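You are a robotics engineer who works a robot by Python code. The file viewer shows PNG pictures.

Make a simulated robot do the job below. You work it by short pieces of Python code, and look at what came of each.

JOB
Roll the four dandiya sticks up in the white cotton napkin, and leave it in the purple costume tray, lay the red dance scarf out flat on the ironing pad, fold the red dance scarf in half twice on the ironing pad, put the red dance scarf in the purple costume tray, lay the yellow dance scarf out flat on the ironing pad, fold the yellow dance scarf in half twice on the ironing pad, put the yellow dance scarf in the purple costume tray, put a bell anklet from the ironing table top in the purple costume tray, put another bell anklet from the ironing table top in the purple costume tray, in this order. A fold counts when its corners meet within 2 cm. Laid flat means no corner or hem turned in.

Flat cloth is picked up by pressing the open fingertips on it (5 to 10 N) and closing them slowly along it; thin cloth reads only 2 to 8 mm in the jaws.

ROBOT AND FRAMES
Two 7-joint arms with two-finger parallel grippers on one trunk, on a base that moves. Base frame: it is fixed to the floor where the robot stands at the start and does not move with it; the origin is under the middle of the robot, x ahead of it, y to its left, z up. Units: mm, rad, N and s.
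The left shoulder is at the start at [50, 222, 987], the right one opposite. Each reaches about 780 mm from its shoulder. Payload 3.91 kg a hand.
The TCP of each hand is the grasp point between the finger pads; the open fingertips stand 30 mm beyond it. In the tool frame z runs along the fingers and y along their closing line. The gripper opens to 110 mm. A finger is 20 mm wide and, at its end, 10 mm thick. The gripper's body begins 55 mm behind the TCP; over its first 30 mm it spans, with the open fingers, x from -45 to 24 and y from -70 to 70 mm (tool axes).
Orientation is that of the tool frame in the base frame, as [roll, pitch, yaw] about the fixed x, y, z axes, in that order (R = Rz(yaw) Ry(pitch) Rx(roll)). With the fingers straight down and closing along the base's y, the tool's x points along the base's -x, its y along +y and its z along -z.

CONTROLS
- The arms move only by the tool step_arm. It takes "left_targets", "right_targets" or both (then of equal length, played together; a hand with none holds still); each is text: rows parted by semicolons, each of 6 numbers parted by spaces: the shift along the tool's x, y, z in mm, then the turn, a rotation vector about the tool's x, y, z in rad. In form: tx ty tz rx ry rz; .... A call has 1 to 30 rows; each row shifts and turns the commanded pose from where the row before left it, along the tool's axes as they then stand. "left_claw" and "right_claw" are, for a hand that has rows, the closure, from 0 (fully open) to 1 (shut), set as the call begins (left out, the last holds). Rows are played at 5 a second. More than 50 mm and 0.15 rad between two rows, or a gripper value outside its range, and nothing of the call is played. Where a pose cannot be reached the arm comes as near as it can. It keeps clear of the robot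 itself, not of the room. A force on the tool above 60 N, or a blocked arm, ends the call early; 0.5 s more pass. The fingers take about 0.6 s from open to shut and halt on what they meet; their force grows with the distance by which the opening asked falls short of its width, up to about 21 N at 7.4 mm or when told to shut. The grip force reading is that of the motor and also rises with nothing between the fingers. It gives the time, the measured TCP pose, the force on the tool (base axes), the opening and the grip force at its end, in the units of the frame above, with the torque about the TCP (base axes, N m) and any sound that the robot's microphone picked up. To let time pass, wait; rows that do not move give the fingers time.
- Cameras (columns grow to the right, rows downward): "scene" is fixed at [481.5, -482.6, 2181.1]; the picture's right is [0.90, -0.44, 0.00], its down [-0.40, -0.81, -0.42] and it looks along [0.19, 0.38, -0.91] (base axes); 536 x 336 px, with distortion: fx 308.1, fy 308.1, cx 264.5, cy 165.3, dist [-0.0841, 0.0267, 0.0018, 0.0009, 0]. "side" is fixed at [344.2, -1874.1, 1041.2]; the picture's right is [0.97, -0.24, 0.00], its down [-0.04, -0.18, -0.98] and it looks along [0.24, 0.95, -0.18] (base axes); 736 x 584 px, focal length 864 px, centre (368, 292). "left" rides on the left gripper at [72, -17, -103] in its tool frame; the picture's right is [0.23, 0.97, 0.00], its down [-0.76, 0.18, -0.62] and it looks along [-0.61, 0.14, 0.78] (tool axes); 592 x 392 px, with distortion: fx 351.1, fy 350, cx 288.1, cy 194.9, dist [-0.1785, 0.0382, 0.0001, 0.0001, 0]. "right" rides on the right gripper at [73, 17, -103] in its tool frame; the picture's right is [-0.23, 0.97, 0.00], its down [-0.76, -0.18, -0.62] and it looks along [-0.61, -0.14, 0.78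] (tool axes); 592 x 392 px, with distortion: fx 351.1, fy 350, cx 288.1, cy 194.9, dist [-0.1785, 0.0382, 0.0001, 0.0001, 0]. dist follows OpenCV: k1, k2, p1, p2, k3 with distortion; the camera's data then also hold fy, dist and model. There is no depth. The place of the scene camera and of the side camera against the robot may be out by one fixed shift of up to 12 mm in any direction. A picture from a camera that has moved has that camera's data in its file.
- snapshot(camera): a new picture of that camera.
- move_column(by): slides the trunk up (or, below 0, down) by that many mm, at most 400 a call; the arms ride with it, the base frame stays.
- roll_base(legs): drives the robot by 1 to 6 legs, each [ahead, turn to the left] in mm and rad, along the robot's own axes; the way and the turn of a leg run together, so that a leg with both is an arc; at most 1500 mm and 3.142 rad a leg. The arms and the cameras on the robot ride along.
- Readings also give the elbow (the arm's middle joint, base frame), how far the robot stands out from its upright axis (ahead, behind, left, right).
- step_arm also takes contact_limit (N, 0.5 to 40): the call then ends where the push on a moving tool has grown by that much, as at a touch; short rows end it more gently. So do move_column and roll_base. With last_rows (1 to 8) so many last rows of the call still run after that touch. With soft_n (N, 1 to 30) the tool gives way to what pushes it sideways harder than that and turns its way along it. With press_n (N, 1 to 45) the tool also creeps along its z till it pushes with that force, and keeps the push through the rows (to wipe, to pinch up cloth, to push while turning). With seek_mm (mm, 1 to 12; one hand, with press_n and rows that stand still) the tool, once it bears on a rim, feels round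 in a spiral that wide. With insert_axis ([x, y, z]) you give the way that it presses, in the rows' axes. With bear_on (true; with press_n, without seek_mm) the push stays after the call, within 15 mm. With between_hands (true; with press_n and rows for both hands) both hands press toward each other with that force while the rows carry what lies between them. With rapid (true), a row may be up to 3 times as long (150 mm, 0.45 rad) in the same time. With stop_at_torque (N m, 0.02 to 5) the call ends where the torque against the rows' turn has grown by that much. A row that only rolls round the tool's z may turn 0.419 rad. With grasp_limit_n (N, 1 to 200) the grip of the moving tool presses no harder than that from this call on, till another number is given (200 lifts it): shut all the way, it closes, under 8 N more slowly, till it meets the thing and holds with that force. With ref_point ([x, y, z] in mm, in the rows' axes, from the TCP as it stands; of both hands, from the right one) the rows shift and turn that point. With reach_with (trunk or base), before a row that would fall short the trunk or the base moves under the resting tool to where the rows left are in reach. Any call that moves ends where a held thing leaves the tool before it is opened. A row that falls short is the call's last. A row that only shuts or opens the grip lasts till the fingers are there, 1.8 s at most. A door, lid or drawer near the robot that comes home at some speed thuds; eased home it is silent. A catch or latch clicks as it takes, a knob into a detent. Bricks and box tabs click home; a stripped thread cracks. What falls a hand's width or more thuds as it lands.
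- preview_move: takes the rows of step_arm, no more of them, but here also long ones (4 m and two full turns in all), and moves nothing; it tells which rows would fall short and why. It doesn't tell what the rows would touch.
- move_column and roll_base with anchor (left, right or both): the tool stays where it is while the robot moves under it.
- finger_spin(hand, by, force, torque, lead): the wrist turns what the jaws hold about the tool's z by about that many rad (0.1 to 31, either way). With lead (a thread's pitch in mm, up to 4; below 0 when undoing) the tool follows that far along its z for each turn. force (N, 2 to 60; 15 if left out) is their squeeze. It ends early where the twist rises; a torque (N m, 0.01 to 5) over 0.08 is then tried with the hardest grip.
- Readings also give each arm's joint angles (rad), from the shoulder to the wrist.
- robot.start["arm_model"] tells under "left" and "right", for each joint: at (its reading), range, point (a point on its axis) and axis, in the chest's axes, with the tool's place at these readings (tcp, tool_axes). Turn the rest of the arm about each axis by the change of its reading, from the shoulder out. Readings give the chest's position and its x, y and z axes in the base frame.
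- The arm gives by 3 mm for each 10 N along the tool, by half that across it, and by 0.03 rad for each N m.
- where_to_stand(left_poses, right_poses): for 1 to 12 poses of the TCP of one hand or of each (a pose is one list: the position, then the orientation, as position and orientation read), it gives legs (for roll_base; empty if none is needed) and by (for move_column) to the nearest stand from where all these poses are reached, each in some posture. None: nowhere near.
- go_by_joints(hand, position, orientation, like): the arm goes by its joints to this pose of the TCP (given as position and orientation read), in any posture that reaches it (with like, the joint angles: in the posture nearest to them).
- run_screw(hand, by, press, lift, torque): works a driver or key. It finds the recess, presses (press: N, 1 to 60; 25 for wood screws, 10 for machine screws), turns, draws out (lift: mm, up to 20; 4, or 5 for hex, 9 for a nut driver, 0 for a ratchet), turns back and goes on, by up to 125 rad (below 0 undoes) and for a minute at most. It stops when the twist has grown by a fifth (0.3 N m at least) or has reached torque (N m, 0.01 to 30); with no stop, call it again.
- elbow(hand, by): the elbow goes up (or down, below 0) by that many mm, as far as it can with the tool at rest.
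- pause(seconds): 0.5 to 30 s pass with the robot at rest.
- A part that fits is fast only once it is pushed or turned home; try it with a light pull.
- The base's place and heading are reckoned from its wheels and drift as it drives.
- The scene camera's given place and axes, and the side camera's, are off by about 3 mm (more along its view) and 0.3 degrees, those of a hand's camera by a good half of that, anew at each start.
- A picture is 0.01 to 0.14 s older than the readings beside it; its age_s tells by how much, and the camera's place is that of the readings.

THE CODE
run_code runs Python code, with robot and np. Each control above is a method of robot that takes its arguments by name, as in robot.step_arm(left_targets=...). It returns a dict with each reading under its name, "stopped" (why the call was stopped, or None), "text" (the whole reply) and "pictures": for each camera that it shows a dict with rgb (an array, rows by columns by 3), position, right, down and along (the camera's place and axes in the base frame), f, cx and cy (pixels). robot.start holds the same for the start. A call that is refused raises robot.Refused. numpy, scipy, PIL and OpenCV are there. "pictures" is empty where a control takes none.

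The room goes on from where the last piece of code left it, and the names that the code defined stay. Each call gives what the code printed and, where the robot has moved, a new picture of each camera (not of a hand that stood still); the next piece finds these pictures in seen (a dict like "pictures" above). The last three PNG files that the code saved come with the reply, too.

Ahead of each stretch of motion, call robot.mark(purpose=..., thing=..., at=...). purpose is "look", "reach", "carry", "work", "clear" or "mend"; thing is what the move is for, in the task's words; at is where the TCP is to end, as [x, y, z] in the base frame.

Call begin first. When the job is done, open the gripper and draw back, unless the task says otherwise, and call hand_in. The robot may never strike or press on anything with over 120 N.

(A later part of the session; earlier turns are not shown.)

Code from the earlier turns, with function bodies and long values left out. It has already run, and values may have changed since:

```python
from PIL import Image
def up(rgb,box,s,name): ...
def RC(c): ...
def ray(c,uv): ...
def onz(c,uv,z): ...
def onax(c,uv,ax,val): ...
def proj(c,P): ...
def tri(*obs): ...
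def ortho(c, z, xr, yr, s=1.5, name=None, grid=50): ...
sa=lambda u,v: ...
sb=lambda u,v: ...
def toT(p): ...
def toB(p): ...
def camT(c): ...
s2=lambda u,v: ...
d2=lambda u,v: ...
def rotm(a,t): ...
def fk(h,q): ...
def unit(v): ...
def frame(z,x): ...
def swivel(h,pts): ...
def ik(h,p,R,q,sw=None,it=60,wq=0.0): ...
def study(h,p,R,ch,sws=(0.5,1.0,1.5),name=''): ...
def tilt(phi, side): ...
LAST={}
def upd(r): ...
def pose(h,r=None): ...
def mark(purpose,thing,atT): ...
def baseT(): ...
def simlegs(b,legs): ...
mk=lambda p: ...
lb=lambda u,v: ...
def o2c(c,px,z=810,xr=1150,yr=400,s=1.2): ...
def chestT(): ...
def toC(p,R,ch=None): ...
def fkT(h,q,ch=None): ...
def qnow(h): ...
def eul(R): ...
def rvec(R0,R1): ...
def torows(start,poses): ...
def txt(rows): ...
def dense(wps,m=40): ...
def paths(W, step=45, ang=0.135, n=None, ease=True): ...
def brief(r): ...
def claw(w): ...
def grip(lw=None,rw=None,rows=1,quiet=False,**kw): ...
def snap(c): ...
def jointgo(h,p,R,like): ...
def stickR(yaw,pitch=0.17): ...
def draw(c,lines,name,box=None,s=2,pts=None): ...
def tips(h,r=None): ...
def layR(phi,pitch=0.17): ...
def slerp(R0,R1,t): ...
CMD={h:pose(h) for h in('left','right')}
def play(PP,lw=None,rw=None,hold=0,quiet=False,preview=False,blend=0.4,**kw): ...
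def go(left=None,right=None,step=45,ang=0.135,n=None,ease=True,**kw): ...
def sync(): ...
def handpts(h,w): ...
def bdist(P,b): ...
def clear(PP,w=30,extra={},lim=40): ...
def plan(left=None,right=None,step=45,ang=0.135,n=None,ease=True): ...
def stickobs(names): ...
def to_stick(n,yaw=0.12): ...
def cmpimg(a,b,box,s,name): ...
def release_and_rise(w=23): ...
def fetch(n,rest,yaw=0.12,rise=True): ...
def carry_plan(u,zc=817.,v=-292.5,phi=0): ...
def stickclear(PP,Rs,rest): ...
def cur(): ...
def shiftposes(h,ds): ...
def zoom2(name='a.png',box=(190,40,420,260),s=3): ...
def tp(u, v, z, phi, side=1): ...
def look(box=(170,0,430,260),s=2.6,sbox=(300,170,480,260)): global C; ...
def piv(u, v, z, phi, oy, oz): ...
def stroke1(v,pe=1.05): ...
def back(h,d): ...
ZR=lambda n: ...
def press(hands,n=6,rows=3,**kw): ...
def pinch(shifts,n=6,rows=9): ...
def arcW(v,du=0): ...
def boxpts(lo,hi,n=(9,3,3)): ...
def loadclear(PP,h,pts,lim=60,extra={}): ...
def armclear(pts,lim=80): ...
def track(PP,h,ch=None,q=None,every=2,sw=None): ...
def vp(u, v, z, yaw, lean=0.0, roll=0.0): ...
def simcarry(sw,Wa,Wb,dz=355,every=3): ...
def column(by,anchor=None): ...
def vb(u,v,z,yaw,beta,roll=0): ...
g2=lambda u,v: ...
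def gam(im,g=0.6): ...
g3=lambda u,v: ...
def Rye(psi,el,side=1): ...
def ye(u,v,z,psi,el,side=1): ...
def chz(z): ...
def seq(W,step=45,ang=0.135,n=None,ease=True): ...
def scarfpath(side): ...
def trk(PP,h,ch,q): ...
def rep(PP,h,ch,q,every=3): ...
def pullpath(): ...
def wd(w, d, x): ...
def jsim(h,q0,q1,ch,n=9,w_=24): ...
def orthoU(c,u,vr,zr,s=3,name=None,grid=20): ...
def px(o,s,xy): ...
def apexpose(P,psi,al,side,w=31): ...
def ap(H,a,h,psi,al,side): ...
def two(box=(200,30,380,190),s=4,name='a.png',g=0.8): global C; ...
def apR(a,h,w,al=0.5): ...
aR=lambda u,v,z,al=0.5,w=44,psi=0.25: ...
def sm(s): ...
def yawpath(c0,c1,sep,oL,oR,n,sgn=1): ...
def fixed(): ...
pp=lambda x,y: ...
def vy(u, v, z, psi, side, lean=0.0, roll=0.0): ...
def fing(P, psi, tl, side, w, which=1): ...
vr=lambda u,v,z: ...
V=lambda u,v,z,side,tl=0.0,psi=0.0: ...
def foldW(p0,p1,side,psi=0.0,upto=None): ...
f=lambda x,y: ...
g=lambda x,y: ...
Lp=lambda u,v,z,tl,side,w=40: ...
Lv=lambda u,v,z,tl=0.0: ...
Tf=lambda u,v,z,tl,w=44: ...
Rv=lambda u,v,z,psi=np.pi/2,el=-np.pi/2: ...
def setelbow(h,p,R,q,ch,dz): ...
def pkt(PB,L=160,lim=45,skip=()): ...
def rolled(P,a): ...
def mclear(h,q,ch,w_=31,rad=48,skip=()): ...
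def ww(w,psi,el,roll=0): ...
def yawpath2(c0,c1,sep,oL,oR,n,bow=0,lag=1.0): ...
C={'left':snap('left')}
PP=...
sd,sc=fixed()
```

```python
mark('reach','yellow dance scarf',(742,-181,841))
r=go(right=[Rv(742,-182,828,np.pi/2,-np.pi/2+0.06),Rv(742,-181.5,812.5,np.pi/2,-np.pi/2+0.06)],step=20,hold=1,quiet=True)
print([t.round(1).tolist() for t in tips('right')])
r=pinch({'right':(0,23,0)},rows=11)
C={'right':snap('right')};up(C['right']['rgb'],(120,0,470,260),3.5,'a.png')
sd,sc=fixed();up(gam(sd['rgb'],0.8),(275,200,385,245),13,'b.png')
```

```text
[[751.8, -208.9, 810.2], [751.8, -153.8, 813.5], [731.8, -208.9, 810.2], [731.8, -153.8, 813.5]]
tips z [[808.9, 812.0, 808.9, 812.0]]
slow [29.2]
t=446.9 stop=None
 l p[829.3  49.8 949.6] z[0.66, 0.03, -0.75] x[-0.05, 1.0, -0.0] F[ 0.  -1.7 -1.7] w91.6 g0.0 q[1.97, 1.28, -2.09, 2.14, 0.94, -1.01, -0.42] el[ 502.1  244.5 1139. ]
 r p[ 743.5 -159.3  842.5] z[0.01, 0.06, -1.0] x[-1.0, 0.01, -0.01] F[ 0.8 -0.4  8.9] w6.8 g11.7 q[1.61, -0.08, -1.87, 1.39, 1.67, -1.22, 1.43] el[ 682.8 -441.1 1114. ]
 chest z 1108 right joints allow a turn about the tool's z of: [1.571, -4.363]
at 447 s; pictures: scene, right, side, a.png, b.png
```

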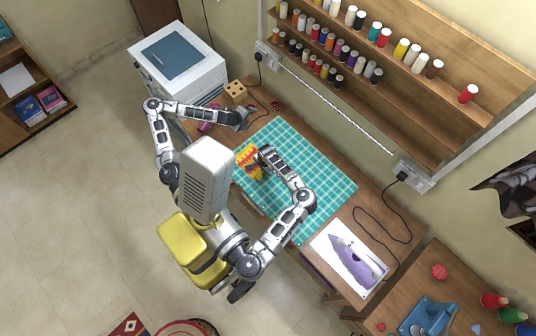

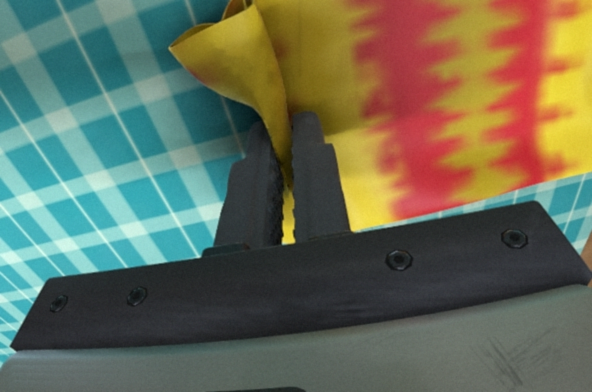

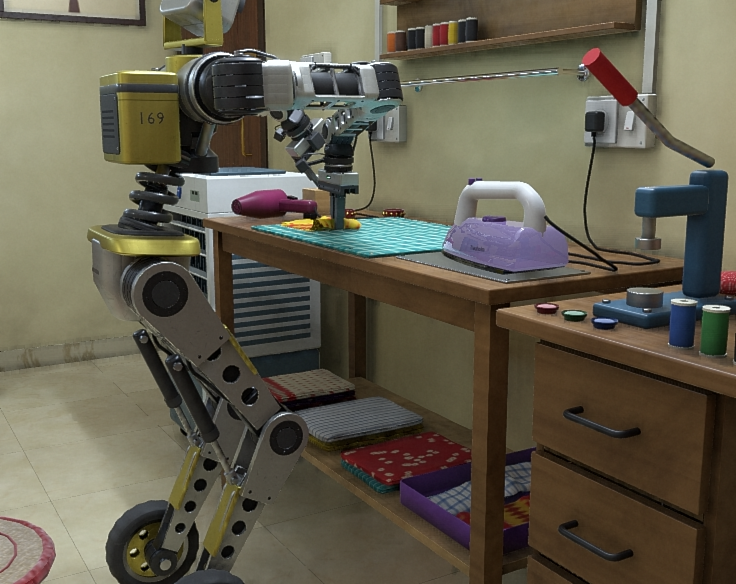

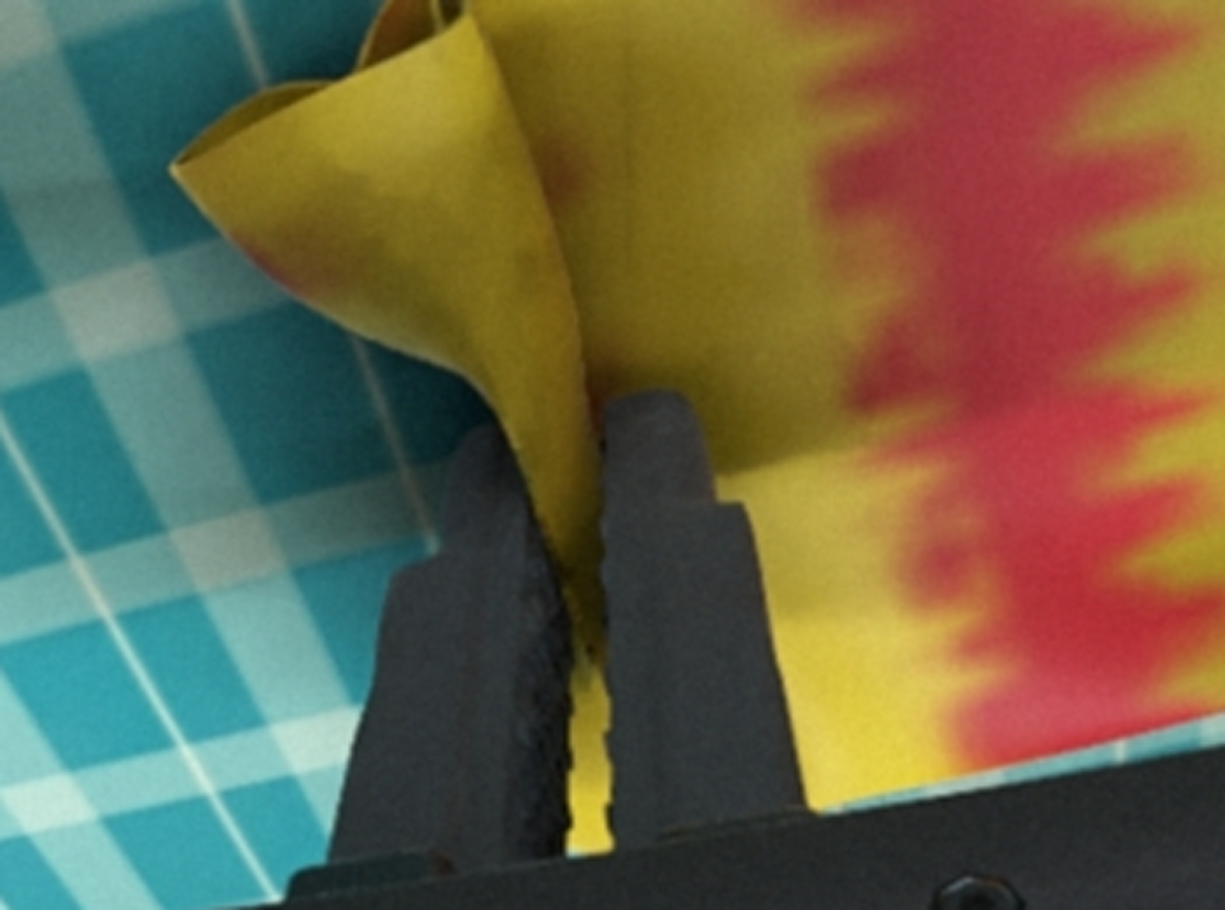

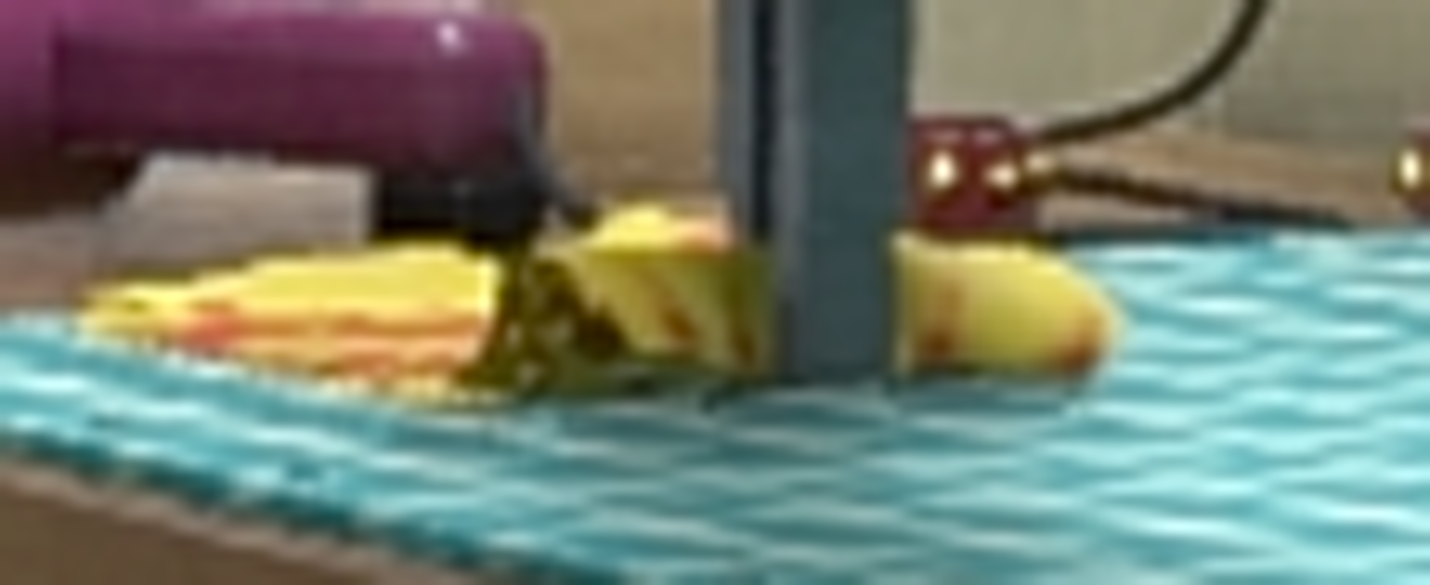

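```python
mark('carry','yellow dance scarf',(675,-375,1020))
PP=plan(right=[Rv(743,-143,850,np.pi/2,-1.45),Rv(741,-138,920,np.pi/2,-1.2),Rv(731,-185,990,np.pi/2,-0.95),Rv(700,-290,1000,1.42,-0.75),Rv(678,-350,1000,1.34,-0.71)],step=36)
q_=rep(PP,'right',chestT(),qnow('right'),3)
r=play(PP)
C={'right':snap('right')};up(C['right']['rgb'],(40,0,470,260),3,'a.png')
sd,sc=fixed();up(sd['rgb'],(240,80,460,260),5,'b.png')
ez=toT(LAST['right_elbow'])[2];print(ez)
for dz in(980-ez,):
    q1=setelbow('right',*CMD['right'],qnow('right'),chestT(),dz);print('---',dz,np.round(q1,2).tolist(),fkT('right',q1,chestT())[2][3],mclear('right',q1,chestT()))
    B=[CMD['right'],Rv(612,-490,1000,1.17,-0.58),Rv(550,-615,994,0.8,-0.58),Rv(528,-705,935,0.38,-0.68),Rv(533,-725,830,0.16,-0.8),Rv(545,-724,750,0.05,-0.85)]
    PB=seq({'right':B},step=40);qb=rep(PB,'right',chestT(),q1,2)
```

```text
r 0 [ 743. -149.  833.] [1.63, -0.07, -1.83, 1.4, 1.69, -1.22, 1.42] e0 el [ 682. -444. 1122.] wr [ 742. -170. 1052.] {}
r 3 [ 739. -146.  933.] [1.7, 0.18, -1.64, 1.64, 1.76, -1.11, 1.42] e0 el [ 679. -518. 1147.] wr [ 739. -236. 1134.] {}
r 6 [ 723. -213.  993.] [1.68, 0.57, -1.51, 1.97, 1.82, -0.98, 1.39] e0 el [ 642. -629. 1139.] wr [ 716. -351. 1164.] {}
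r 9 [ 694. -306. 1000.] [1.6, 1.04, -1.45, 2.27, 1.86, -0.86, 1.33] e0 el [ 548. -728. 1116.] wr [ 666. -467. 1148.] {}
r 11 [ 678. -350. 1000.] [1.57, 1.26, -1.42, 2.37, 1.93, -0.84, 1.24] e0 el [ 490. -758. 1111.] wr [ 640. -512. 1143.] {}
t=449.9 stop=None
 l p[829.7  50.  949.1] z[0.66, 0.03, -0.75] x[-0.05, 1.0, -0.0] F[ 0.  -1.3 -1.2] w91.6 g0.0 q[1.97, 1.28, -2.09, 2.14, 0.94, -1.01, -0.42] el[ 502.1  244.5 1139. ]
 r p[ 672.9 -372.6 1015.9] z[0.17, 0.74, -0.66] x[-0.97, 0.22, 0.0] F[-2.5 -0.1 -1.1] w3.8 g5.2 q[1.54, 1.25, -1.4, 2.36, 1.92, -0.86, 1.23] el[ 491.3 -756.7 1107. ]
 chest z 1108 right joints allow a turn about the tool's z of: [1.745, -4.189]
1107.0
--- -127.0 [0.7, 0.93, -0.41, 2.37, 1.68, -1.34, 1.37] [ 514.3 -714.6  978.9] (np.float64(110.46789696642838), array([ 677.9, -350.2,  998.5]))
r 0 [ 668. -372.  999.] [0.57, 1.05, -0.28, 2.41, 1.75, -1.27, 1.31] e0 el [ 479. -735.  989.] wr [ 625. -536. 1139.] {}
r 2 [ 636. -439.  999.] [-0.24, 1.13, 0.56, 2.47, 1.97, -1.25, 1.07] e0 el [ 368. -751.  990.] wr [ 576. -607. 1129.] {}
r 4 [ 604. -507.  999.] [-0.42, 0.8, 0.97, 2.44, 2.04, -1.57, 0.97] e0 el [ 312. -702.  925.] wr [ 524. -672. 1120.] {}
r 6 [ 570. -575.  996.] [-0.51, 0.61, 1.29, 2.39, 2.08, -1.76, 0.93] e0 el [ 274. -662.  902.] wr [ 458. -721. 1116.] {}
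r 8 [ 545. -637.  980.] [-0.56, 0.5, 1.47, 2.3, 2.0, -1.84, 0.87] e0 el [ 251. -634.  893.] wr [ 406. -753. 1105.] {}
r 10 [ 532. -690.  945.] [-0.58, 0.39, 1.52, 2.25, 1.81, -1.82, 0.82] e0 el [ 237. -606.  884.] wr [ 376. -766. 1080.] {}
r 12 [ 531. -716.  879.] [-0.58, 0.24, 1.42, 2.24, 1.53, -1.73, 0.74] e0 el [ 232. -565.  868.] wr [ 375. -758. 1028.] {}
r 14 [ 537. -725.  803.] [-0.55, 0.1, 1.26, 2.2, 1.25, -1.58, 0.67] e0 el [ 238. -522.  853.] wr [ 388. -743.  963.] {}
r 16 [ 545. -724.  750.] [-0.51, 0.01, 1.16, 2.13, 1.09, -1.47, 0.62] e0 el [ 248. -496.  844.] wr [ 400. -731.  915.] {}
at 451 s; pictures: scene, right, side, a.png, b.png
```

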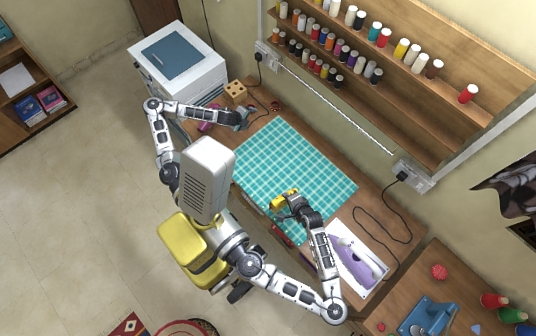

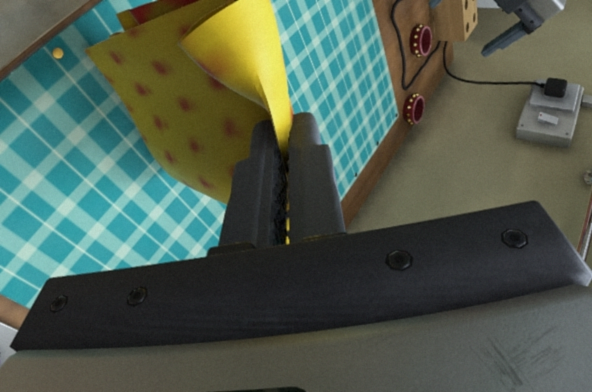

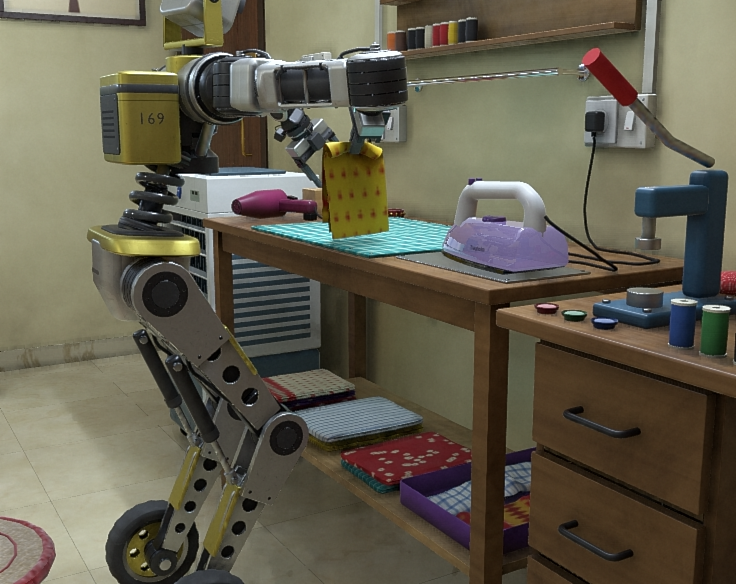

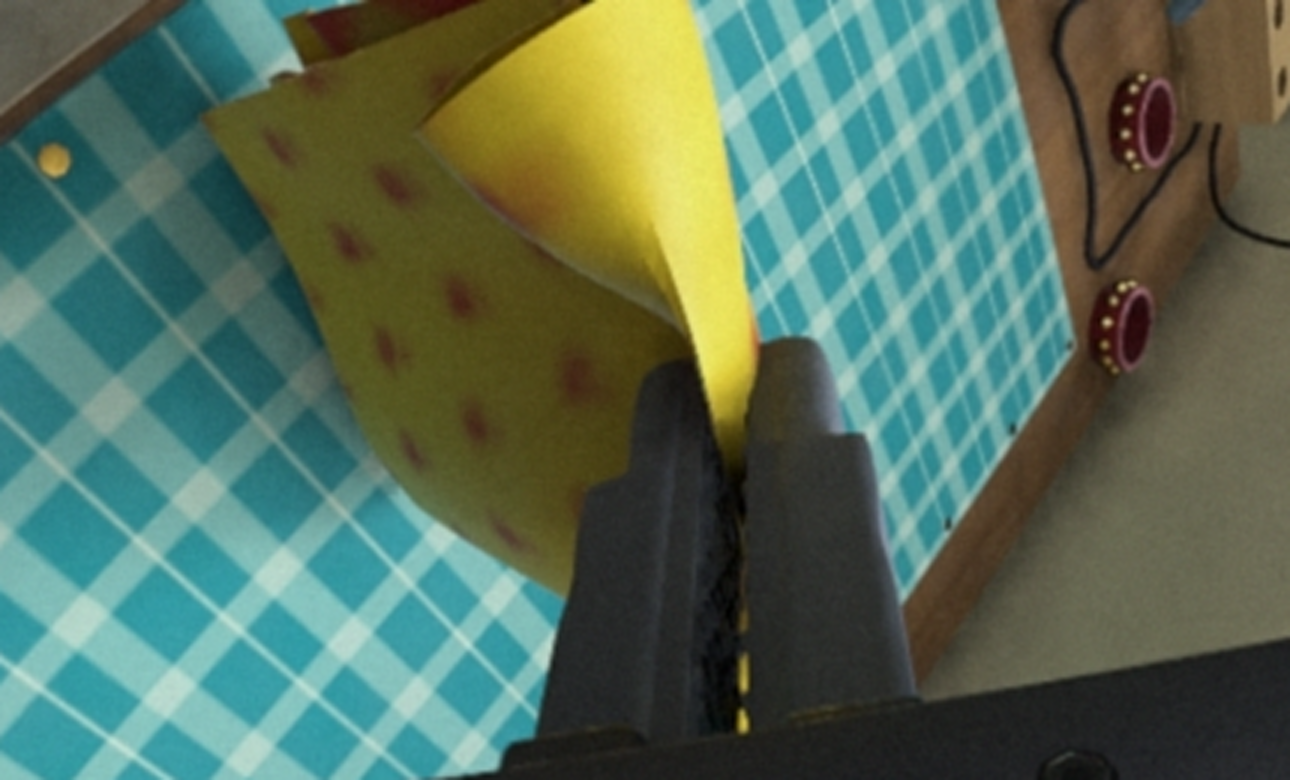

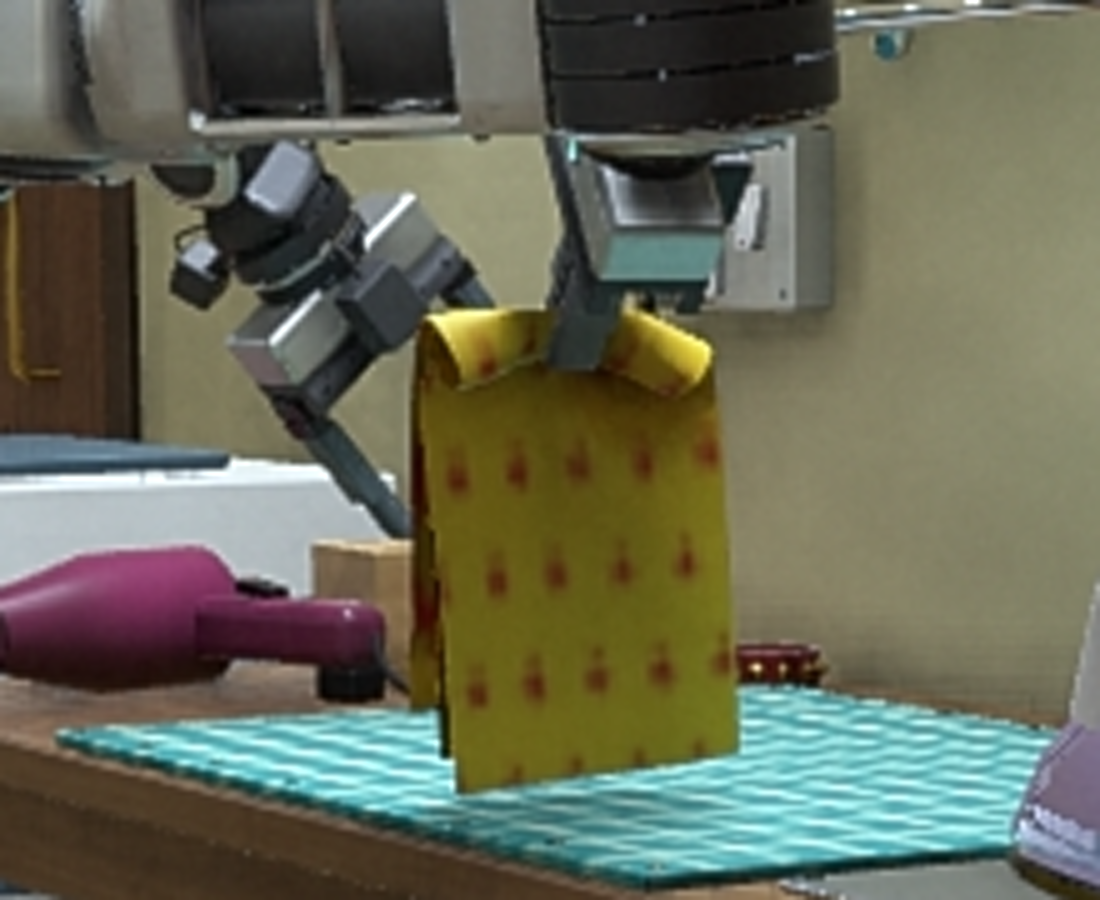

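```python
C={k:snap(k) for k in('left','right')};sd,sc=fixed()
up(gam(C['right']['rgb'],0.7),(70,0,310,140),6,'a.png')
up(gam(sd['rgb'],0.7),(310,130,400,250),10,'b.png')
up(sc['rgb'],(255,175,315,225),18,'c.png')
print(LAST['right_width'],np.array(tips('right')).round(1))
```

```text
3.8 [[ 687.3 -353.9  994.8]
 [ 687.9 -351.5  997.6]
 [ 667.8 -349.4  994.9]
 [ 668.4 -347.   997.7]]
at 454 s; pictures: a.png, b.png, c.png
```

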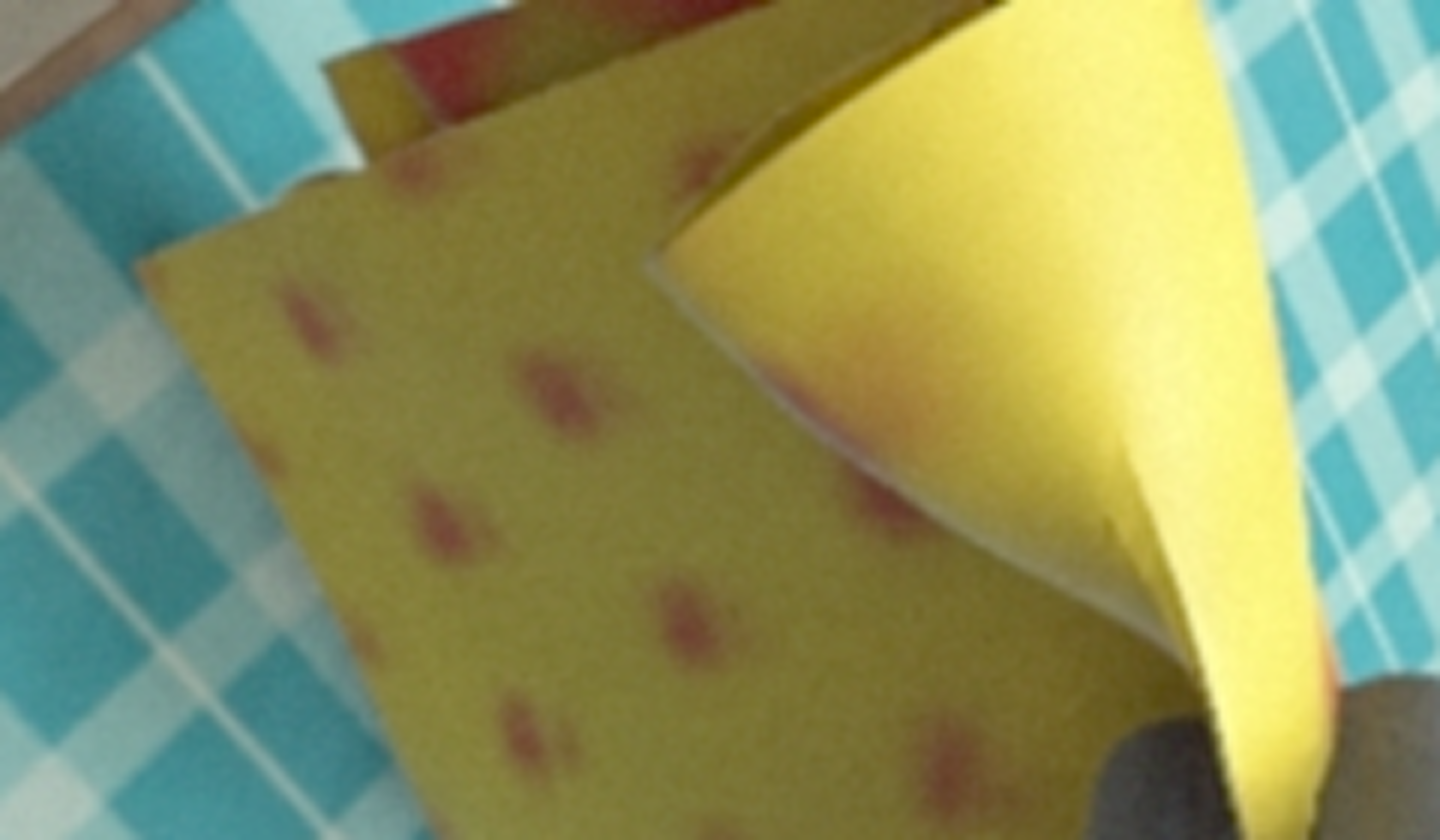

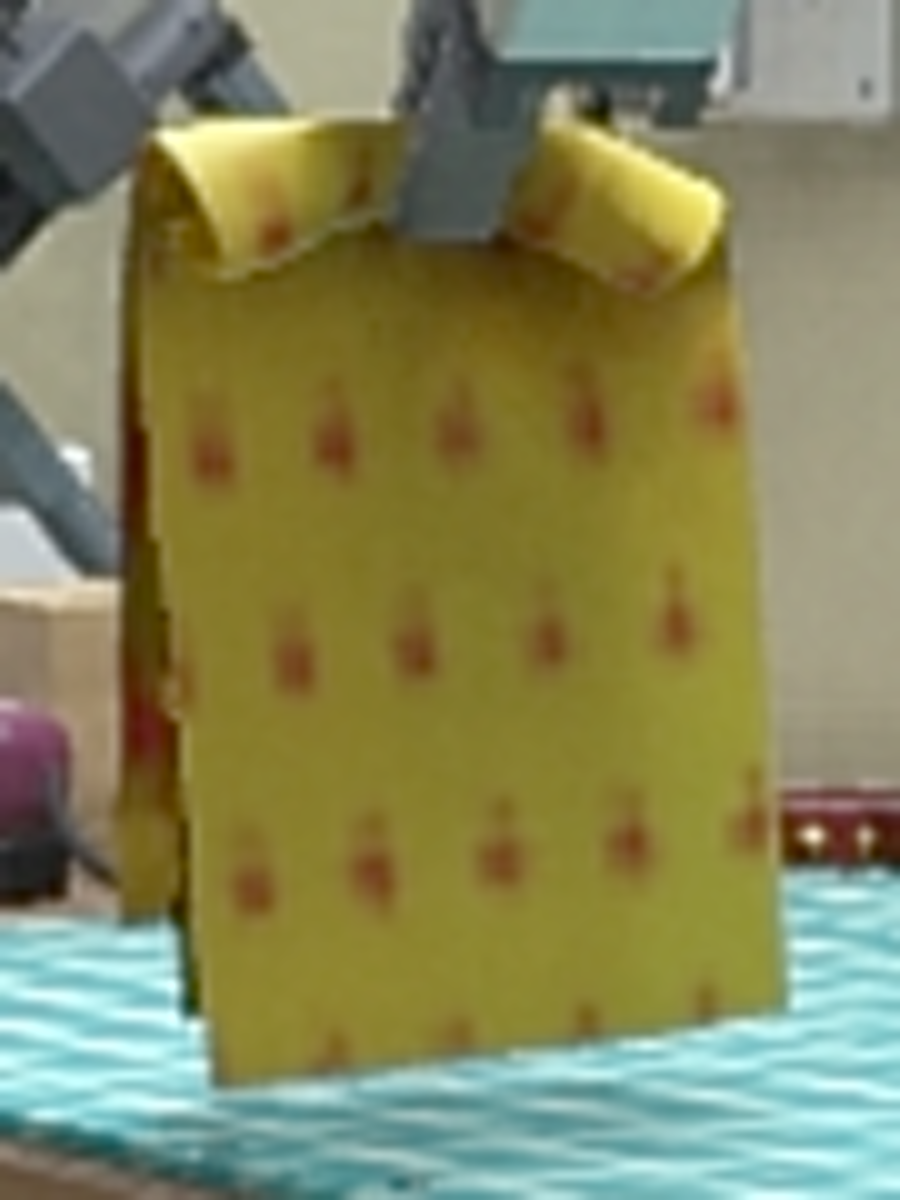

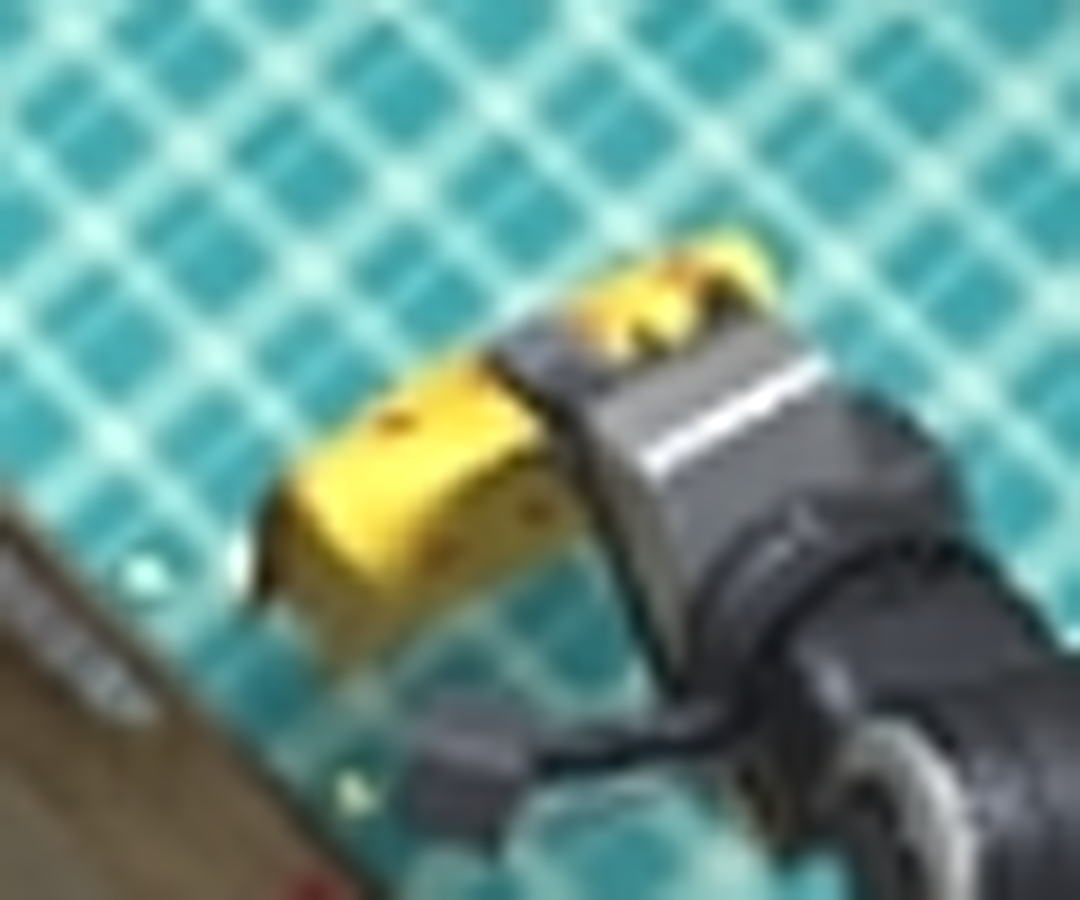

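```python
cr=C['right']
for nm,a,b in(('bottom',(135,266),(215,1088)),('second',(296,184),(184,1016)),('top',(322,64),(118,922)),('foldtip',(648,262),(220,278))):
    print(nm,tri((cr,px((70,0),6,a)),(sd,px((310,130),10,b))))
print(onax(sd,px((310,130),10,(790,1010)),1,-385))
```

```text
bottom (array([ 630.7, -340.3,  816.2]), [1.5, 1.5])
second (array([ 633.2, -321.8,  829. ]), [1.8, 1.8])
top (array([ 620.7, -318.1,  848.9]), [1.1, 1.1])
foldtip (array([ 622.6, -362.9,  980.8]), [0.3, 0.3])
[ 743.2 -385.   830.1]
at 454 s; pictures: none, as the robot has not moved
```

```python
mark('carry','yellow dance scarf',(525,-725,570))
r=upd(robot.elbow(hand='right',by=-125));brief(r);sync()
B=[CMD['right'],Rv(662,-392,1020,1.3,-0.66),Rv(612,-490,1024,1.17,-0.55),Rv(550,-615,1018,0.8,-0.52),Rv(528,-705,958,0.38,-0.62),Rv(538,-724,858,0.1,-0.72)]
PB=seq({'right':B},step=40);qb=rep(PB,'right',chestT(),qnow('right'),3);pkt(PB,183)
pv_=play(PB,preview=True)
Cc=[Rv(538,-724,858-308,0.1,-0.72),Rv(700,-720,546,0.0,-0.62),Rv(810,-719,522,0,-0.52),Rv(975,-719,505,0,-0.48),Rv(920,-718,460,0,-0.6),Rv(850,-718,390,0,-0.95),Rv(778,-718,318,0,-1.45)]
PC=seq({'right':Cc});qc=rep(PC,'right',chz(800),qb,2);clear(PC,5)
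```

```text
t=455.3 stop=None
 l p[829.7  50.  948.9] z[0.66, 0.03, -0.75] x[-0.05, 1.0, -0.0] F[ 0.9 -0.4  0.5] w91.6 g0.1 q[1.98, 1.28, -2.09, 2.14, 0.94, -1.01, -0.42] el[ 502.1  244.5 1139. ]
 r p[ 673.4 -372.8 1016. ] z[0.17, 0.74, -0.65] x[-0.97, 0.23, 0.01] F[-1.9  0.6 -0.7] w3.8 g5.6 q[0.74, 0.98, -0.46, 2.36, 1.7, -1.29, 1.35] el[ 511.  -721.9  991. ]
 chest z 1108 
r 0 [ 671. -371. 1008.] [0.66, 1.08, -0.35, 2.39, 1.79, -1.24, 1.31] e0 el [ 484. -740. 1004.] wr [ 629. -535. 1147.] {}
r 3 [ 623. -468. 1023.] [-0.22, 0.96, 0.74, 2.45, 2.04, -1.45, 1.09] e0 el [ 361. -729.  950.] wr [ 556. -640. 1143.] {}
r 6 [ 573. -568. 1020.] [-0.38, 0.64, 1.29, 2.38, 2.13, -1.8, 1.03] e0 el [ 303. -670.  895.] wr [ 461. -721. 1132.] {}
r 9 [ 540. -658.  989.] [-0.44, 0.48, 1.54, 2.26, 1.97, -1.93, 0.94] e0 el [ 274. -630.  877.] wr [ 387. -763. 1108.] {}
r 12 [ 533. -714.  911.] [-0.45, 0.26, 1.52, 2.26, 1.58, -1.85, 0.81] e0 el [ 263. -570.  853.] wr [ 365. -757. 1047.] {}
r 14 [ 538. -724.  858.] [-0.43, 0.11, 1.42, 2.27, 1.34, -1.74, 0.75] e0 el [ 266. -528.  840.] wr [ 373. -740. 1003.] {}
0 {'table': 17} 1 {'table': 29} 2 {'table': 31} 3 {'table': 32} 4 {'table': 32} 5 {'table': 31} 6 {'table': 29} 7 {'table': 28} 8 {'table': 16} 9 {'table': 10} 10 {'table': 22} 11 {'table': 33} 12 {'table': 40} 
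15 rows: every row is in reach
r 0 [ 567. -723.  549.] [-0.38, 0.12, 1.34, 2.28, 1.26, -1.7, 0.79] e0 el [ 282. -531.  526.] wr [ 399. -737.  691.] {'base': 39}
r 2 [ 655. -721.  547.] [-0.21, 0.16, 1.08, 2.24, 1.01, -1.56, 0.92] e0 el [ 333. -541.  513.] wr [ 480. -726.  680.] {'base': 26}
r 4 [ 742. -720.  537.] [-0.04, 0.17, 0.86, 2.09, 0.81, -1.4, 0.94] e0 el [ 386. -542.  509.] wr [ 558. -719.  658.] {'apron': 42, 'base': 22}
r 6 [ 829. -719.  520.] [0.14, 0.17, 0.71, 1.84, 0.71, -1.21, 0.89] e0 el [ 440. -542.  514.] wr [ 637. -719.  629.] {'legR': 41, 'apron': 35, 'base': 27}
r 8 [ 916. -719.  511.] [0.36, 0.2, 0.59, 1.52, 0.62, -1.06, 0.86] e0 el [ 502. -551.  535.] wr [ 722. -719.  615.] {'base': 48}
r 10 [ 952. -719.  486.] [0.46, 0.22, 0.54, 1.3, 0.58, -0.97, 0.82] e0 el [ 529. -556.  550.] wr [ 763. -718.  598.] {}
r 12 [ 892. -718.  431.] [0.33, 0.22, 0.55, 1.4, 0.49, -1.12, 0.91] e0 el [ 496. -556.  533.] wr [ 730. -718.  580.] {'base': 47}
r 14 [ 842. -718.  382.] [0.29, 0.25, 0.51, 1.39, 0.37, -1.29, 0.99] e0 el [ 483. -563.  531.] wr [ 724. -718.  567.] {'base': 45}
r 16 [ 805. -718.  344.] [0.32, 0.29, 0.44, 1.29, 0.26, -1.43, 1.05] e0 el [ 490. -573.  537.] wr [ 739. -718.  553.] {}
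r 18 [ 778. -718.  318.] [0.35, 0.31, 0.39, 1.17, 0.19, -1.51, 1.08] e0 el [ 498. -579.  543.] wr [ 751. -718.  536.] {}
right 19 rows, near: {'apron': (33, 6), 'tray': (-22, 18), 'shelf': (18, 18)}
at 456 s; pictures: scene, side
```

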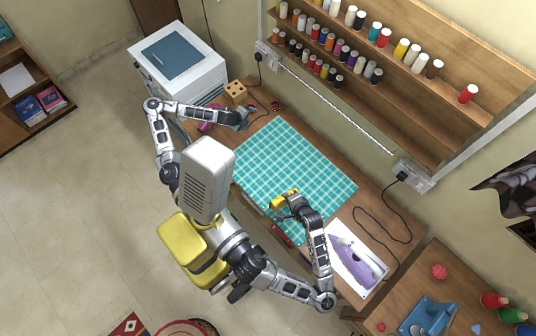

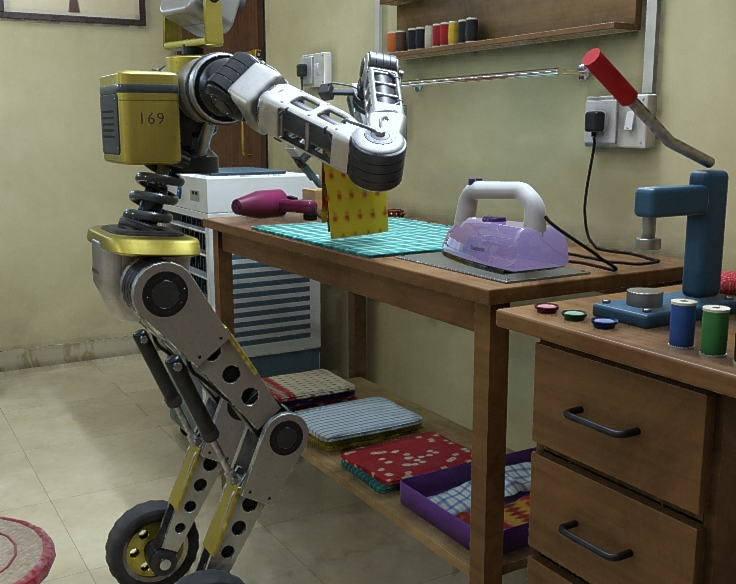

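```python
import inspect
for p,R in PB['right']: print((p+30*R[:,2]).round(), np.round(R[:,2],2), np.round(R[:,0],2))
print(pose('right'),CMD['right'])
C={k:snap(k) for k in('left','right','side','scene')}
Image.fromarray(C['side']['rgb']).save('a.png')
Image.fromarray(gam(C['right']['rgb'],0.8)).save('b.png')
Image.fromarray(gam(C['left']['rgb'],0.8)).save('c.png')
```

```text
[ 671. -371. 1008.] [ 0.2  0.8 -0.6] [-1.   0.2  0. ]
[ 657. -402. 1020.] [ 0.2  0.8 -0.6] [-1.   0.3 -0. ]
[ 640. -435. 1022.] [ 0.3  0.8 -0.6] [-0.9  0.3 -0. ]
[ 623. -468. 1023.] [ 0.3  0.8 -0.5] [-0.9  0.4 -0. ]
[ 607. -501. 1023.] [ 0.4  0.8 -0.5] [-0.9  0.4 -0. ]
[ 590. -534. 1022.] [ 0.4  0.7 -0.5] [-0.9  0.5 -0. ]
[ 573. -568. 1020.] [ 0.5  0.7 -0.5] [-0.8  0.6 -0. ]
[ 556. -602. 1019.] [ 0.6  0.6 -0.5] [-0.7  0.7 -0. ]
[ 546. -631. 1007.] [ 0.6  0.6 -0.5] [-0.7  0.8  0. ]
[ 540. -658.  989.] [ 0.7  0.5 -0.5] [-0.6  0.8  0. ]
[ 533. -684.  972.] [ 0.7  0.4 -0.6] [-0.5  0.9  0. ]
[ 529. -707.  949.] [ 0.8  0.3 -0.6] [-0.3  0.9  0. ]
[ 533. -714.  911.] [ 0.8  0.2 -0.6] [-0.2  1.   0. ]
[ 537. -721.  873.] [ 0.8  0.1 -0.7] [-0.1  1.   0. ]
[ 538. -724.  858.] [ 0.8  0.1 -0.7] [-0.1  1.  -0. ]
(array([ 673.4, -372.8, 1016. ]), array([[-1. ,  0.2,  0.2],
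       [ 0.2,  0.6,  0.7],
       [ 0. ,  0.8, -0.7]])) (array([ 673.4, -372.8, 1016. ]), array([[-1. ,  0.2,  0.2],
       [ 0.2,  0.6,  0.7],
       [ 0. ,  0.8, -0.7]]))
at 456 s; pictures: a.png, b.png, c.png
```

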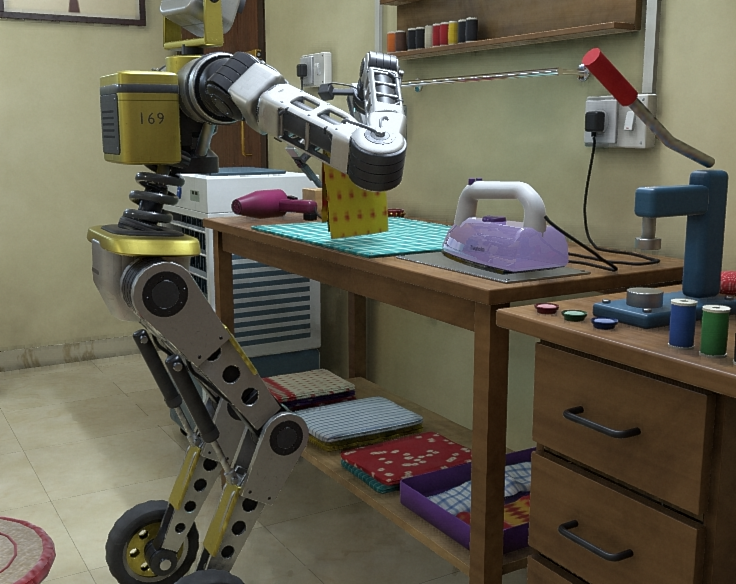

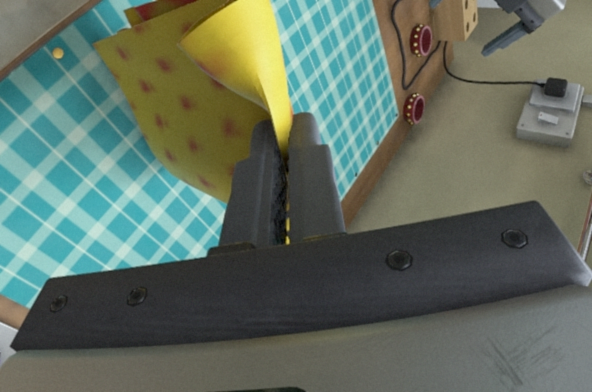

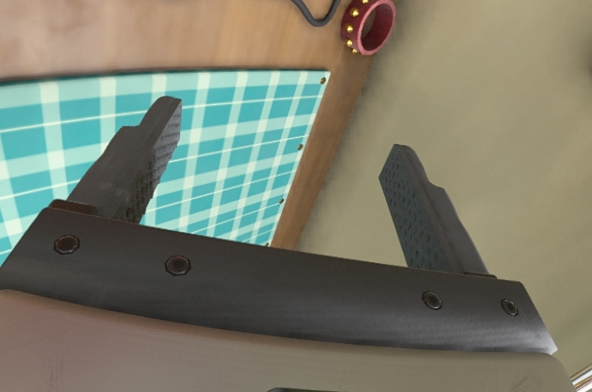

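```python
mark('carry','yellow dance scarf',(778,-718,345))
r=play(PB,rw=0)
print(r['right_width'])
if not r['stopped'] and r['right_width']>2:
    r=column(-308,'left')
C={k:snap(k) for k in('left','right','side','scene')}
```

```text
t=459.3 stop=None
 l p[829.7  50.  949.1] z[0.66, 0.03, -0.75] x[-0.05, 1.0, -0.0] F[ 0.2 -0.2 -0.4] w91.6 g0.0 q[1.98, 1.28, -2.09, 2.14, 0.94, -1.01, -0.42] el[ 501.8  243.5 1139. ]
 r p[ 516.2 -725.8  877.1] z[0.75, 0.08, -0.66] x[-0.1, 0.99, 0.0] F[-1.4  0.1  2.4] w3.8 g5.5 q[-0.69, 0.17, 1.32, 2.27, 1.46, -1.47, 0.79] el[ 204.6 -541.4  880. ]
 chest z 1108 right joints allow a turn about the tool's z of: [2.269, -3.665]
3.8
t=464.5 stop=None
 l p[829.3  50.4 949.8] z[0.66, 0.03, -0.75] x[-0.05, 1.0, -0.0] F[ 1.2 -0.1  0.6] w91.6 g0.1 q[2.46, 1.0, -1.75, 1.63, 1.62, -1.56, -0.88] el[517.8 202.3 938. ]
 r p[ 516.  -725.7  569.1] z[0.75, 0.08, -0.66] x[-0.1, 0.99, 0.0] F[-1.7 -0.9  2.1] w3.8 g4.9 q[-0.68, 0.16, 1.32, 2.27, 1.46, -1.48, 0.79] el[ 205.9 -540.7  572. ]
 chest z 801
at 465 s; pictures: scene, right, side
```

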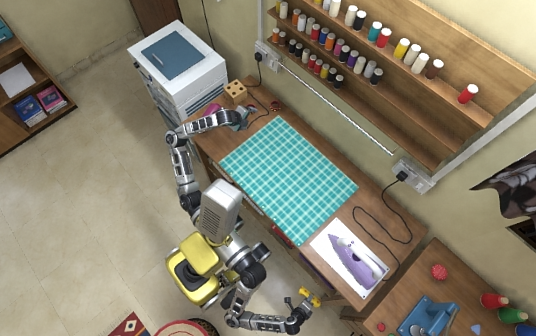

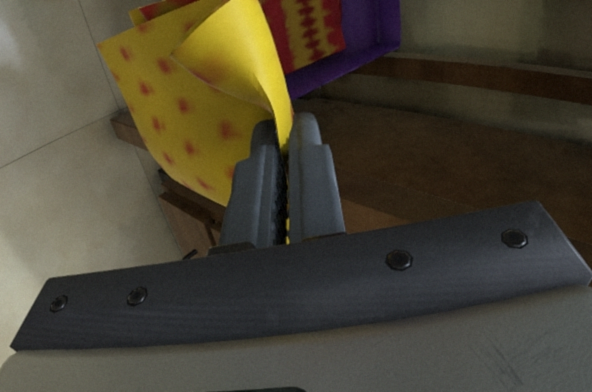

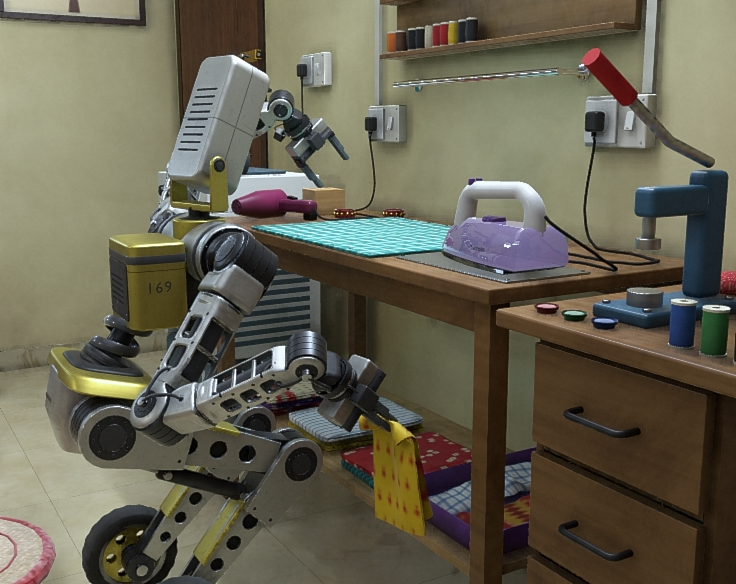

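```python
up(gam(C['side']['rgb'],0.7),(320,350,540,570),4,'a.png')
print(tips('right'),chestT() if callable(chestT) else chestT)
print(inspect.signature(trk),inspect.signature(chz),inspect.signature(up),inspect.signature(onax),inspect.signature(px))
W=[Rv(700,-720,546,0,-0.62),Rv(810,-719,524,0,-0.52),Rv(965,-719,508,0,-0.48)]
PE=plan(right=W,step=40)
q=rep(PE,'right',chz(801),qnow('right'),2)
clear(PE,4)
pkt(PE,183)
play(PE,preview=True)
```

```text
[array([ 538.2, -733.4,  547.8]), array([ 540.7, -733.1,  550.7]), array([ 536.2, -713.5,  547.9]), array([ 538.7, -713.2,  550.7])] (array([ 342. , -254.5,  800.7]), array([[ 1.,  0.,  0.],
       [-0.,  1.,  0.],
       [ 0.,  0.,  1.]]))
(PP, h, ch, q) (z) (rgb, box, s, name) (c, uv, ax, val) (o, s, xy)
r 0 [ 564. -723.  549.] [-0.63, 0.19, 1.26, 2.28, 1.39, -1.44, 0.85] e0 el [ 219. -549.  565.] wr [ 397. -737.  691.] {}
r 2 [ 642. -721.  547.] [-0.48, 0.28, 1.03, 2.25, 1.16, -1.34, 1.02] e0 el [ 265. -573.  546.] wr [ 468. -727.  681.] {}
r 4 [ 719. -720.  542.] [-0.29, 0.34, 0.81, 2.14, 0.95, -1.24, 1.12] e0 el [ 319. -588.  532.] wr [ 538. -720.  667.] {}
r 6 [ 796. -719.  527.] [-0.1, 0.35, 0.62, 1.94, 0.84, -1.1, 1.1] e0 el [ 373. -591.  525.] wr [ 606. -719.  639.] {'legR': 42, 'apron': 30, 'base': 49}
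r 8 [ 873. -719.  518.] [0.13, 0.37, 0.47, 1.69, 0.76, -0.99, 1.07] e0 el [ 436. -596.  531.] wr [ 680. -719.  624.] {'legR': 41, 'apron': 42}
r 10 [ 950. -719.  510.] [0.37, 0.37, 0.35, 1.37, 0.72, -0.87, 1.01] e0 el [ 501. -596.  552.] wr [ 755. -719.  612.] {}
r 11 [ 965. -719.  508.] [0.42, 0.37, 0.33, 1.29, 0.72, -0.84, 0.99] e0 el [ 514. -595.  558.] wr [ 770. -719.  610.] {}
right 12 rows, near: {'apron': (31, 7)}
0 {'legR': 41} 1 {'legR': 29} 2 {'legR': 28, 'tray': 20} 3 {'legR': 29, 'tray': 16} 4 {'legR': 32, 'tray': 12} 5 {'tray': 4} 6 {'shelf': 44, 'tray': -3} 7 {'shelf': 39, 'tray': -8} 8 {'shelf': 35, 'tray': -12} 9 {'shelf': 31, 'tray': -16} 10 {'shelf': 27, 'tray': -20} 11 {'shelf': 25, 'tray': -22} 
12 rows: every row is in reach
at 465 s; pictures: scene, side, a.png
```

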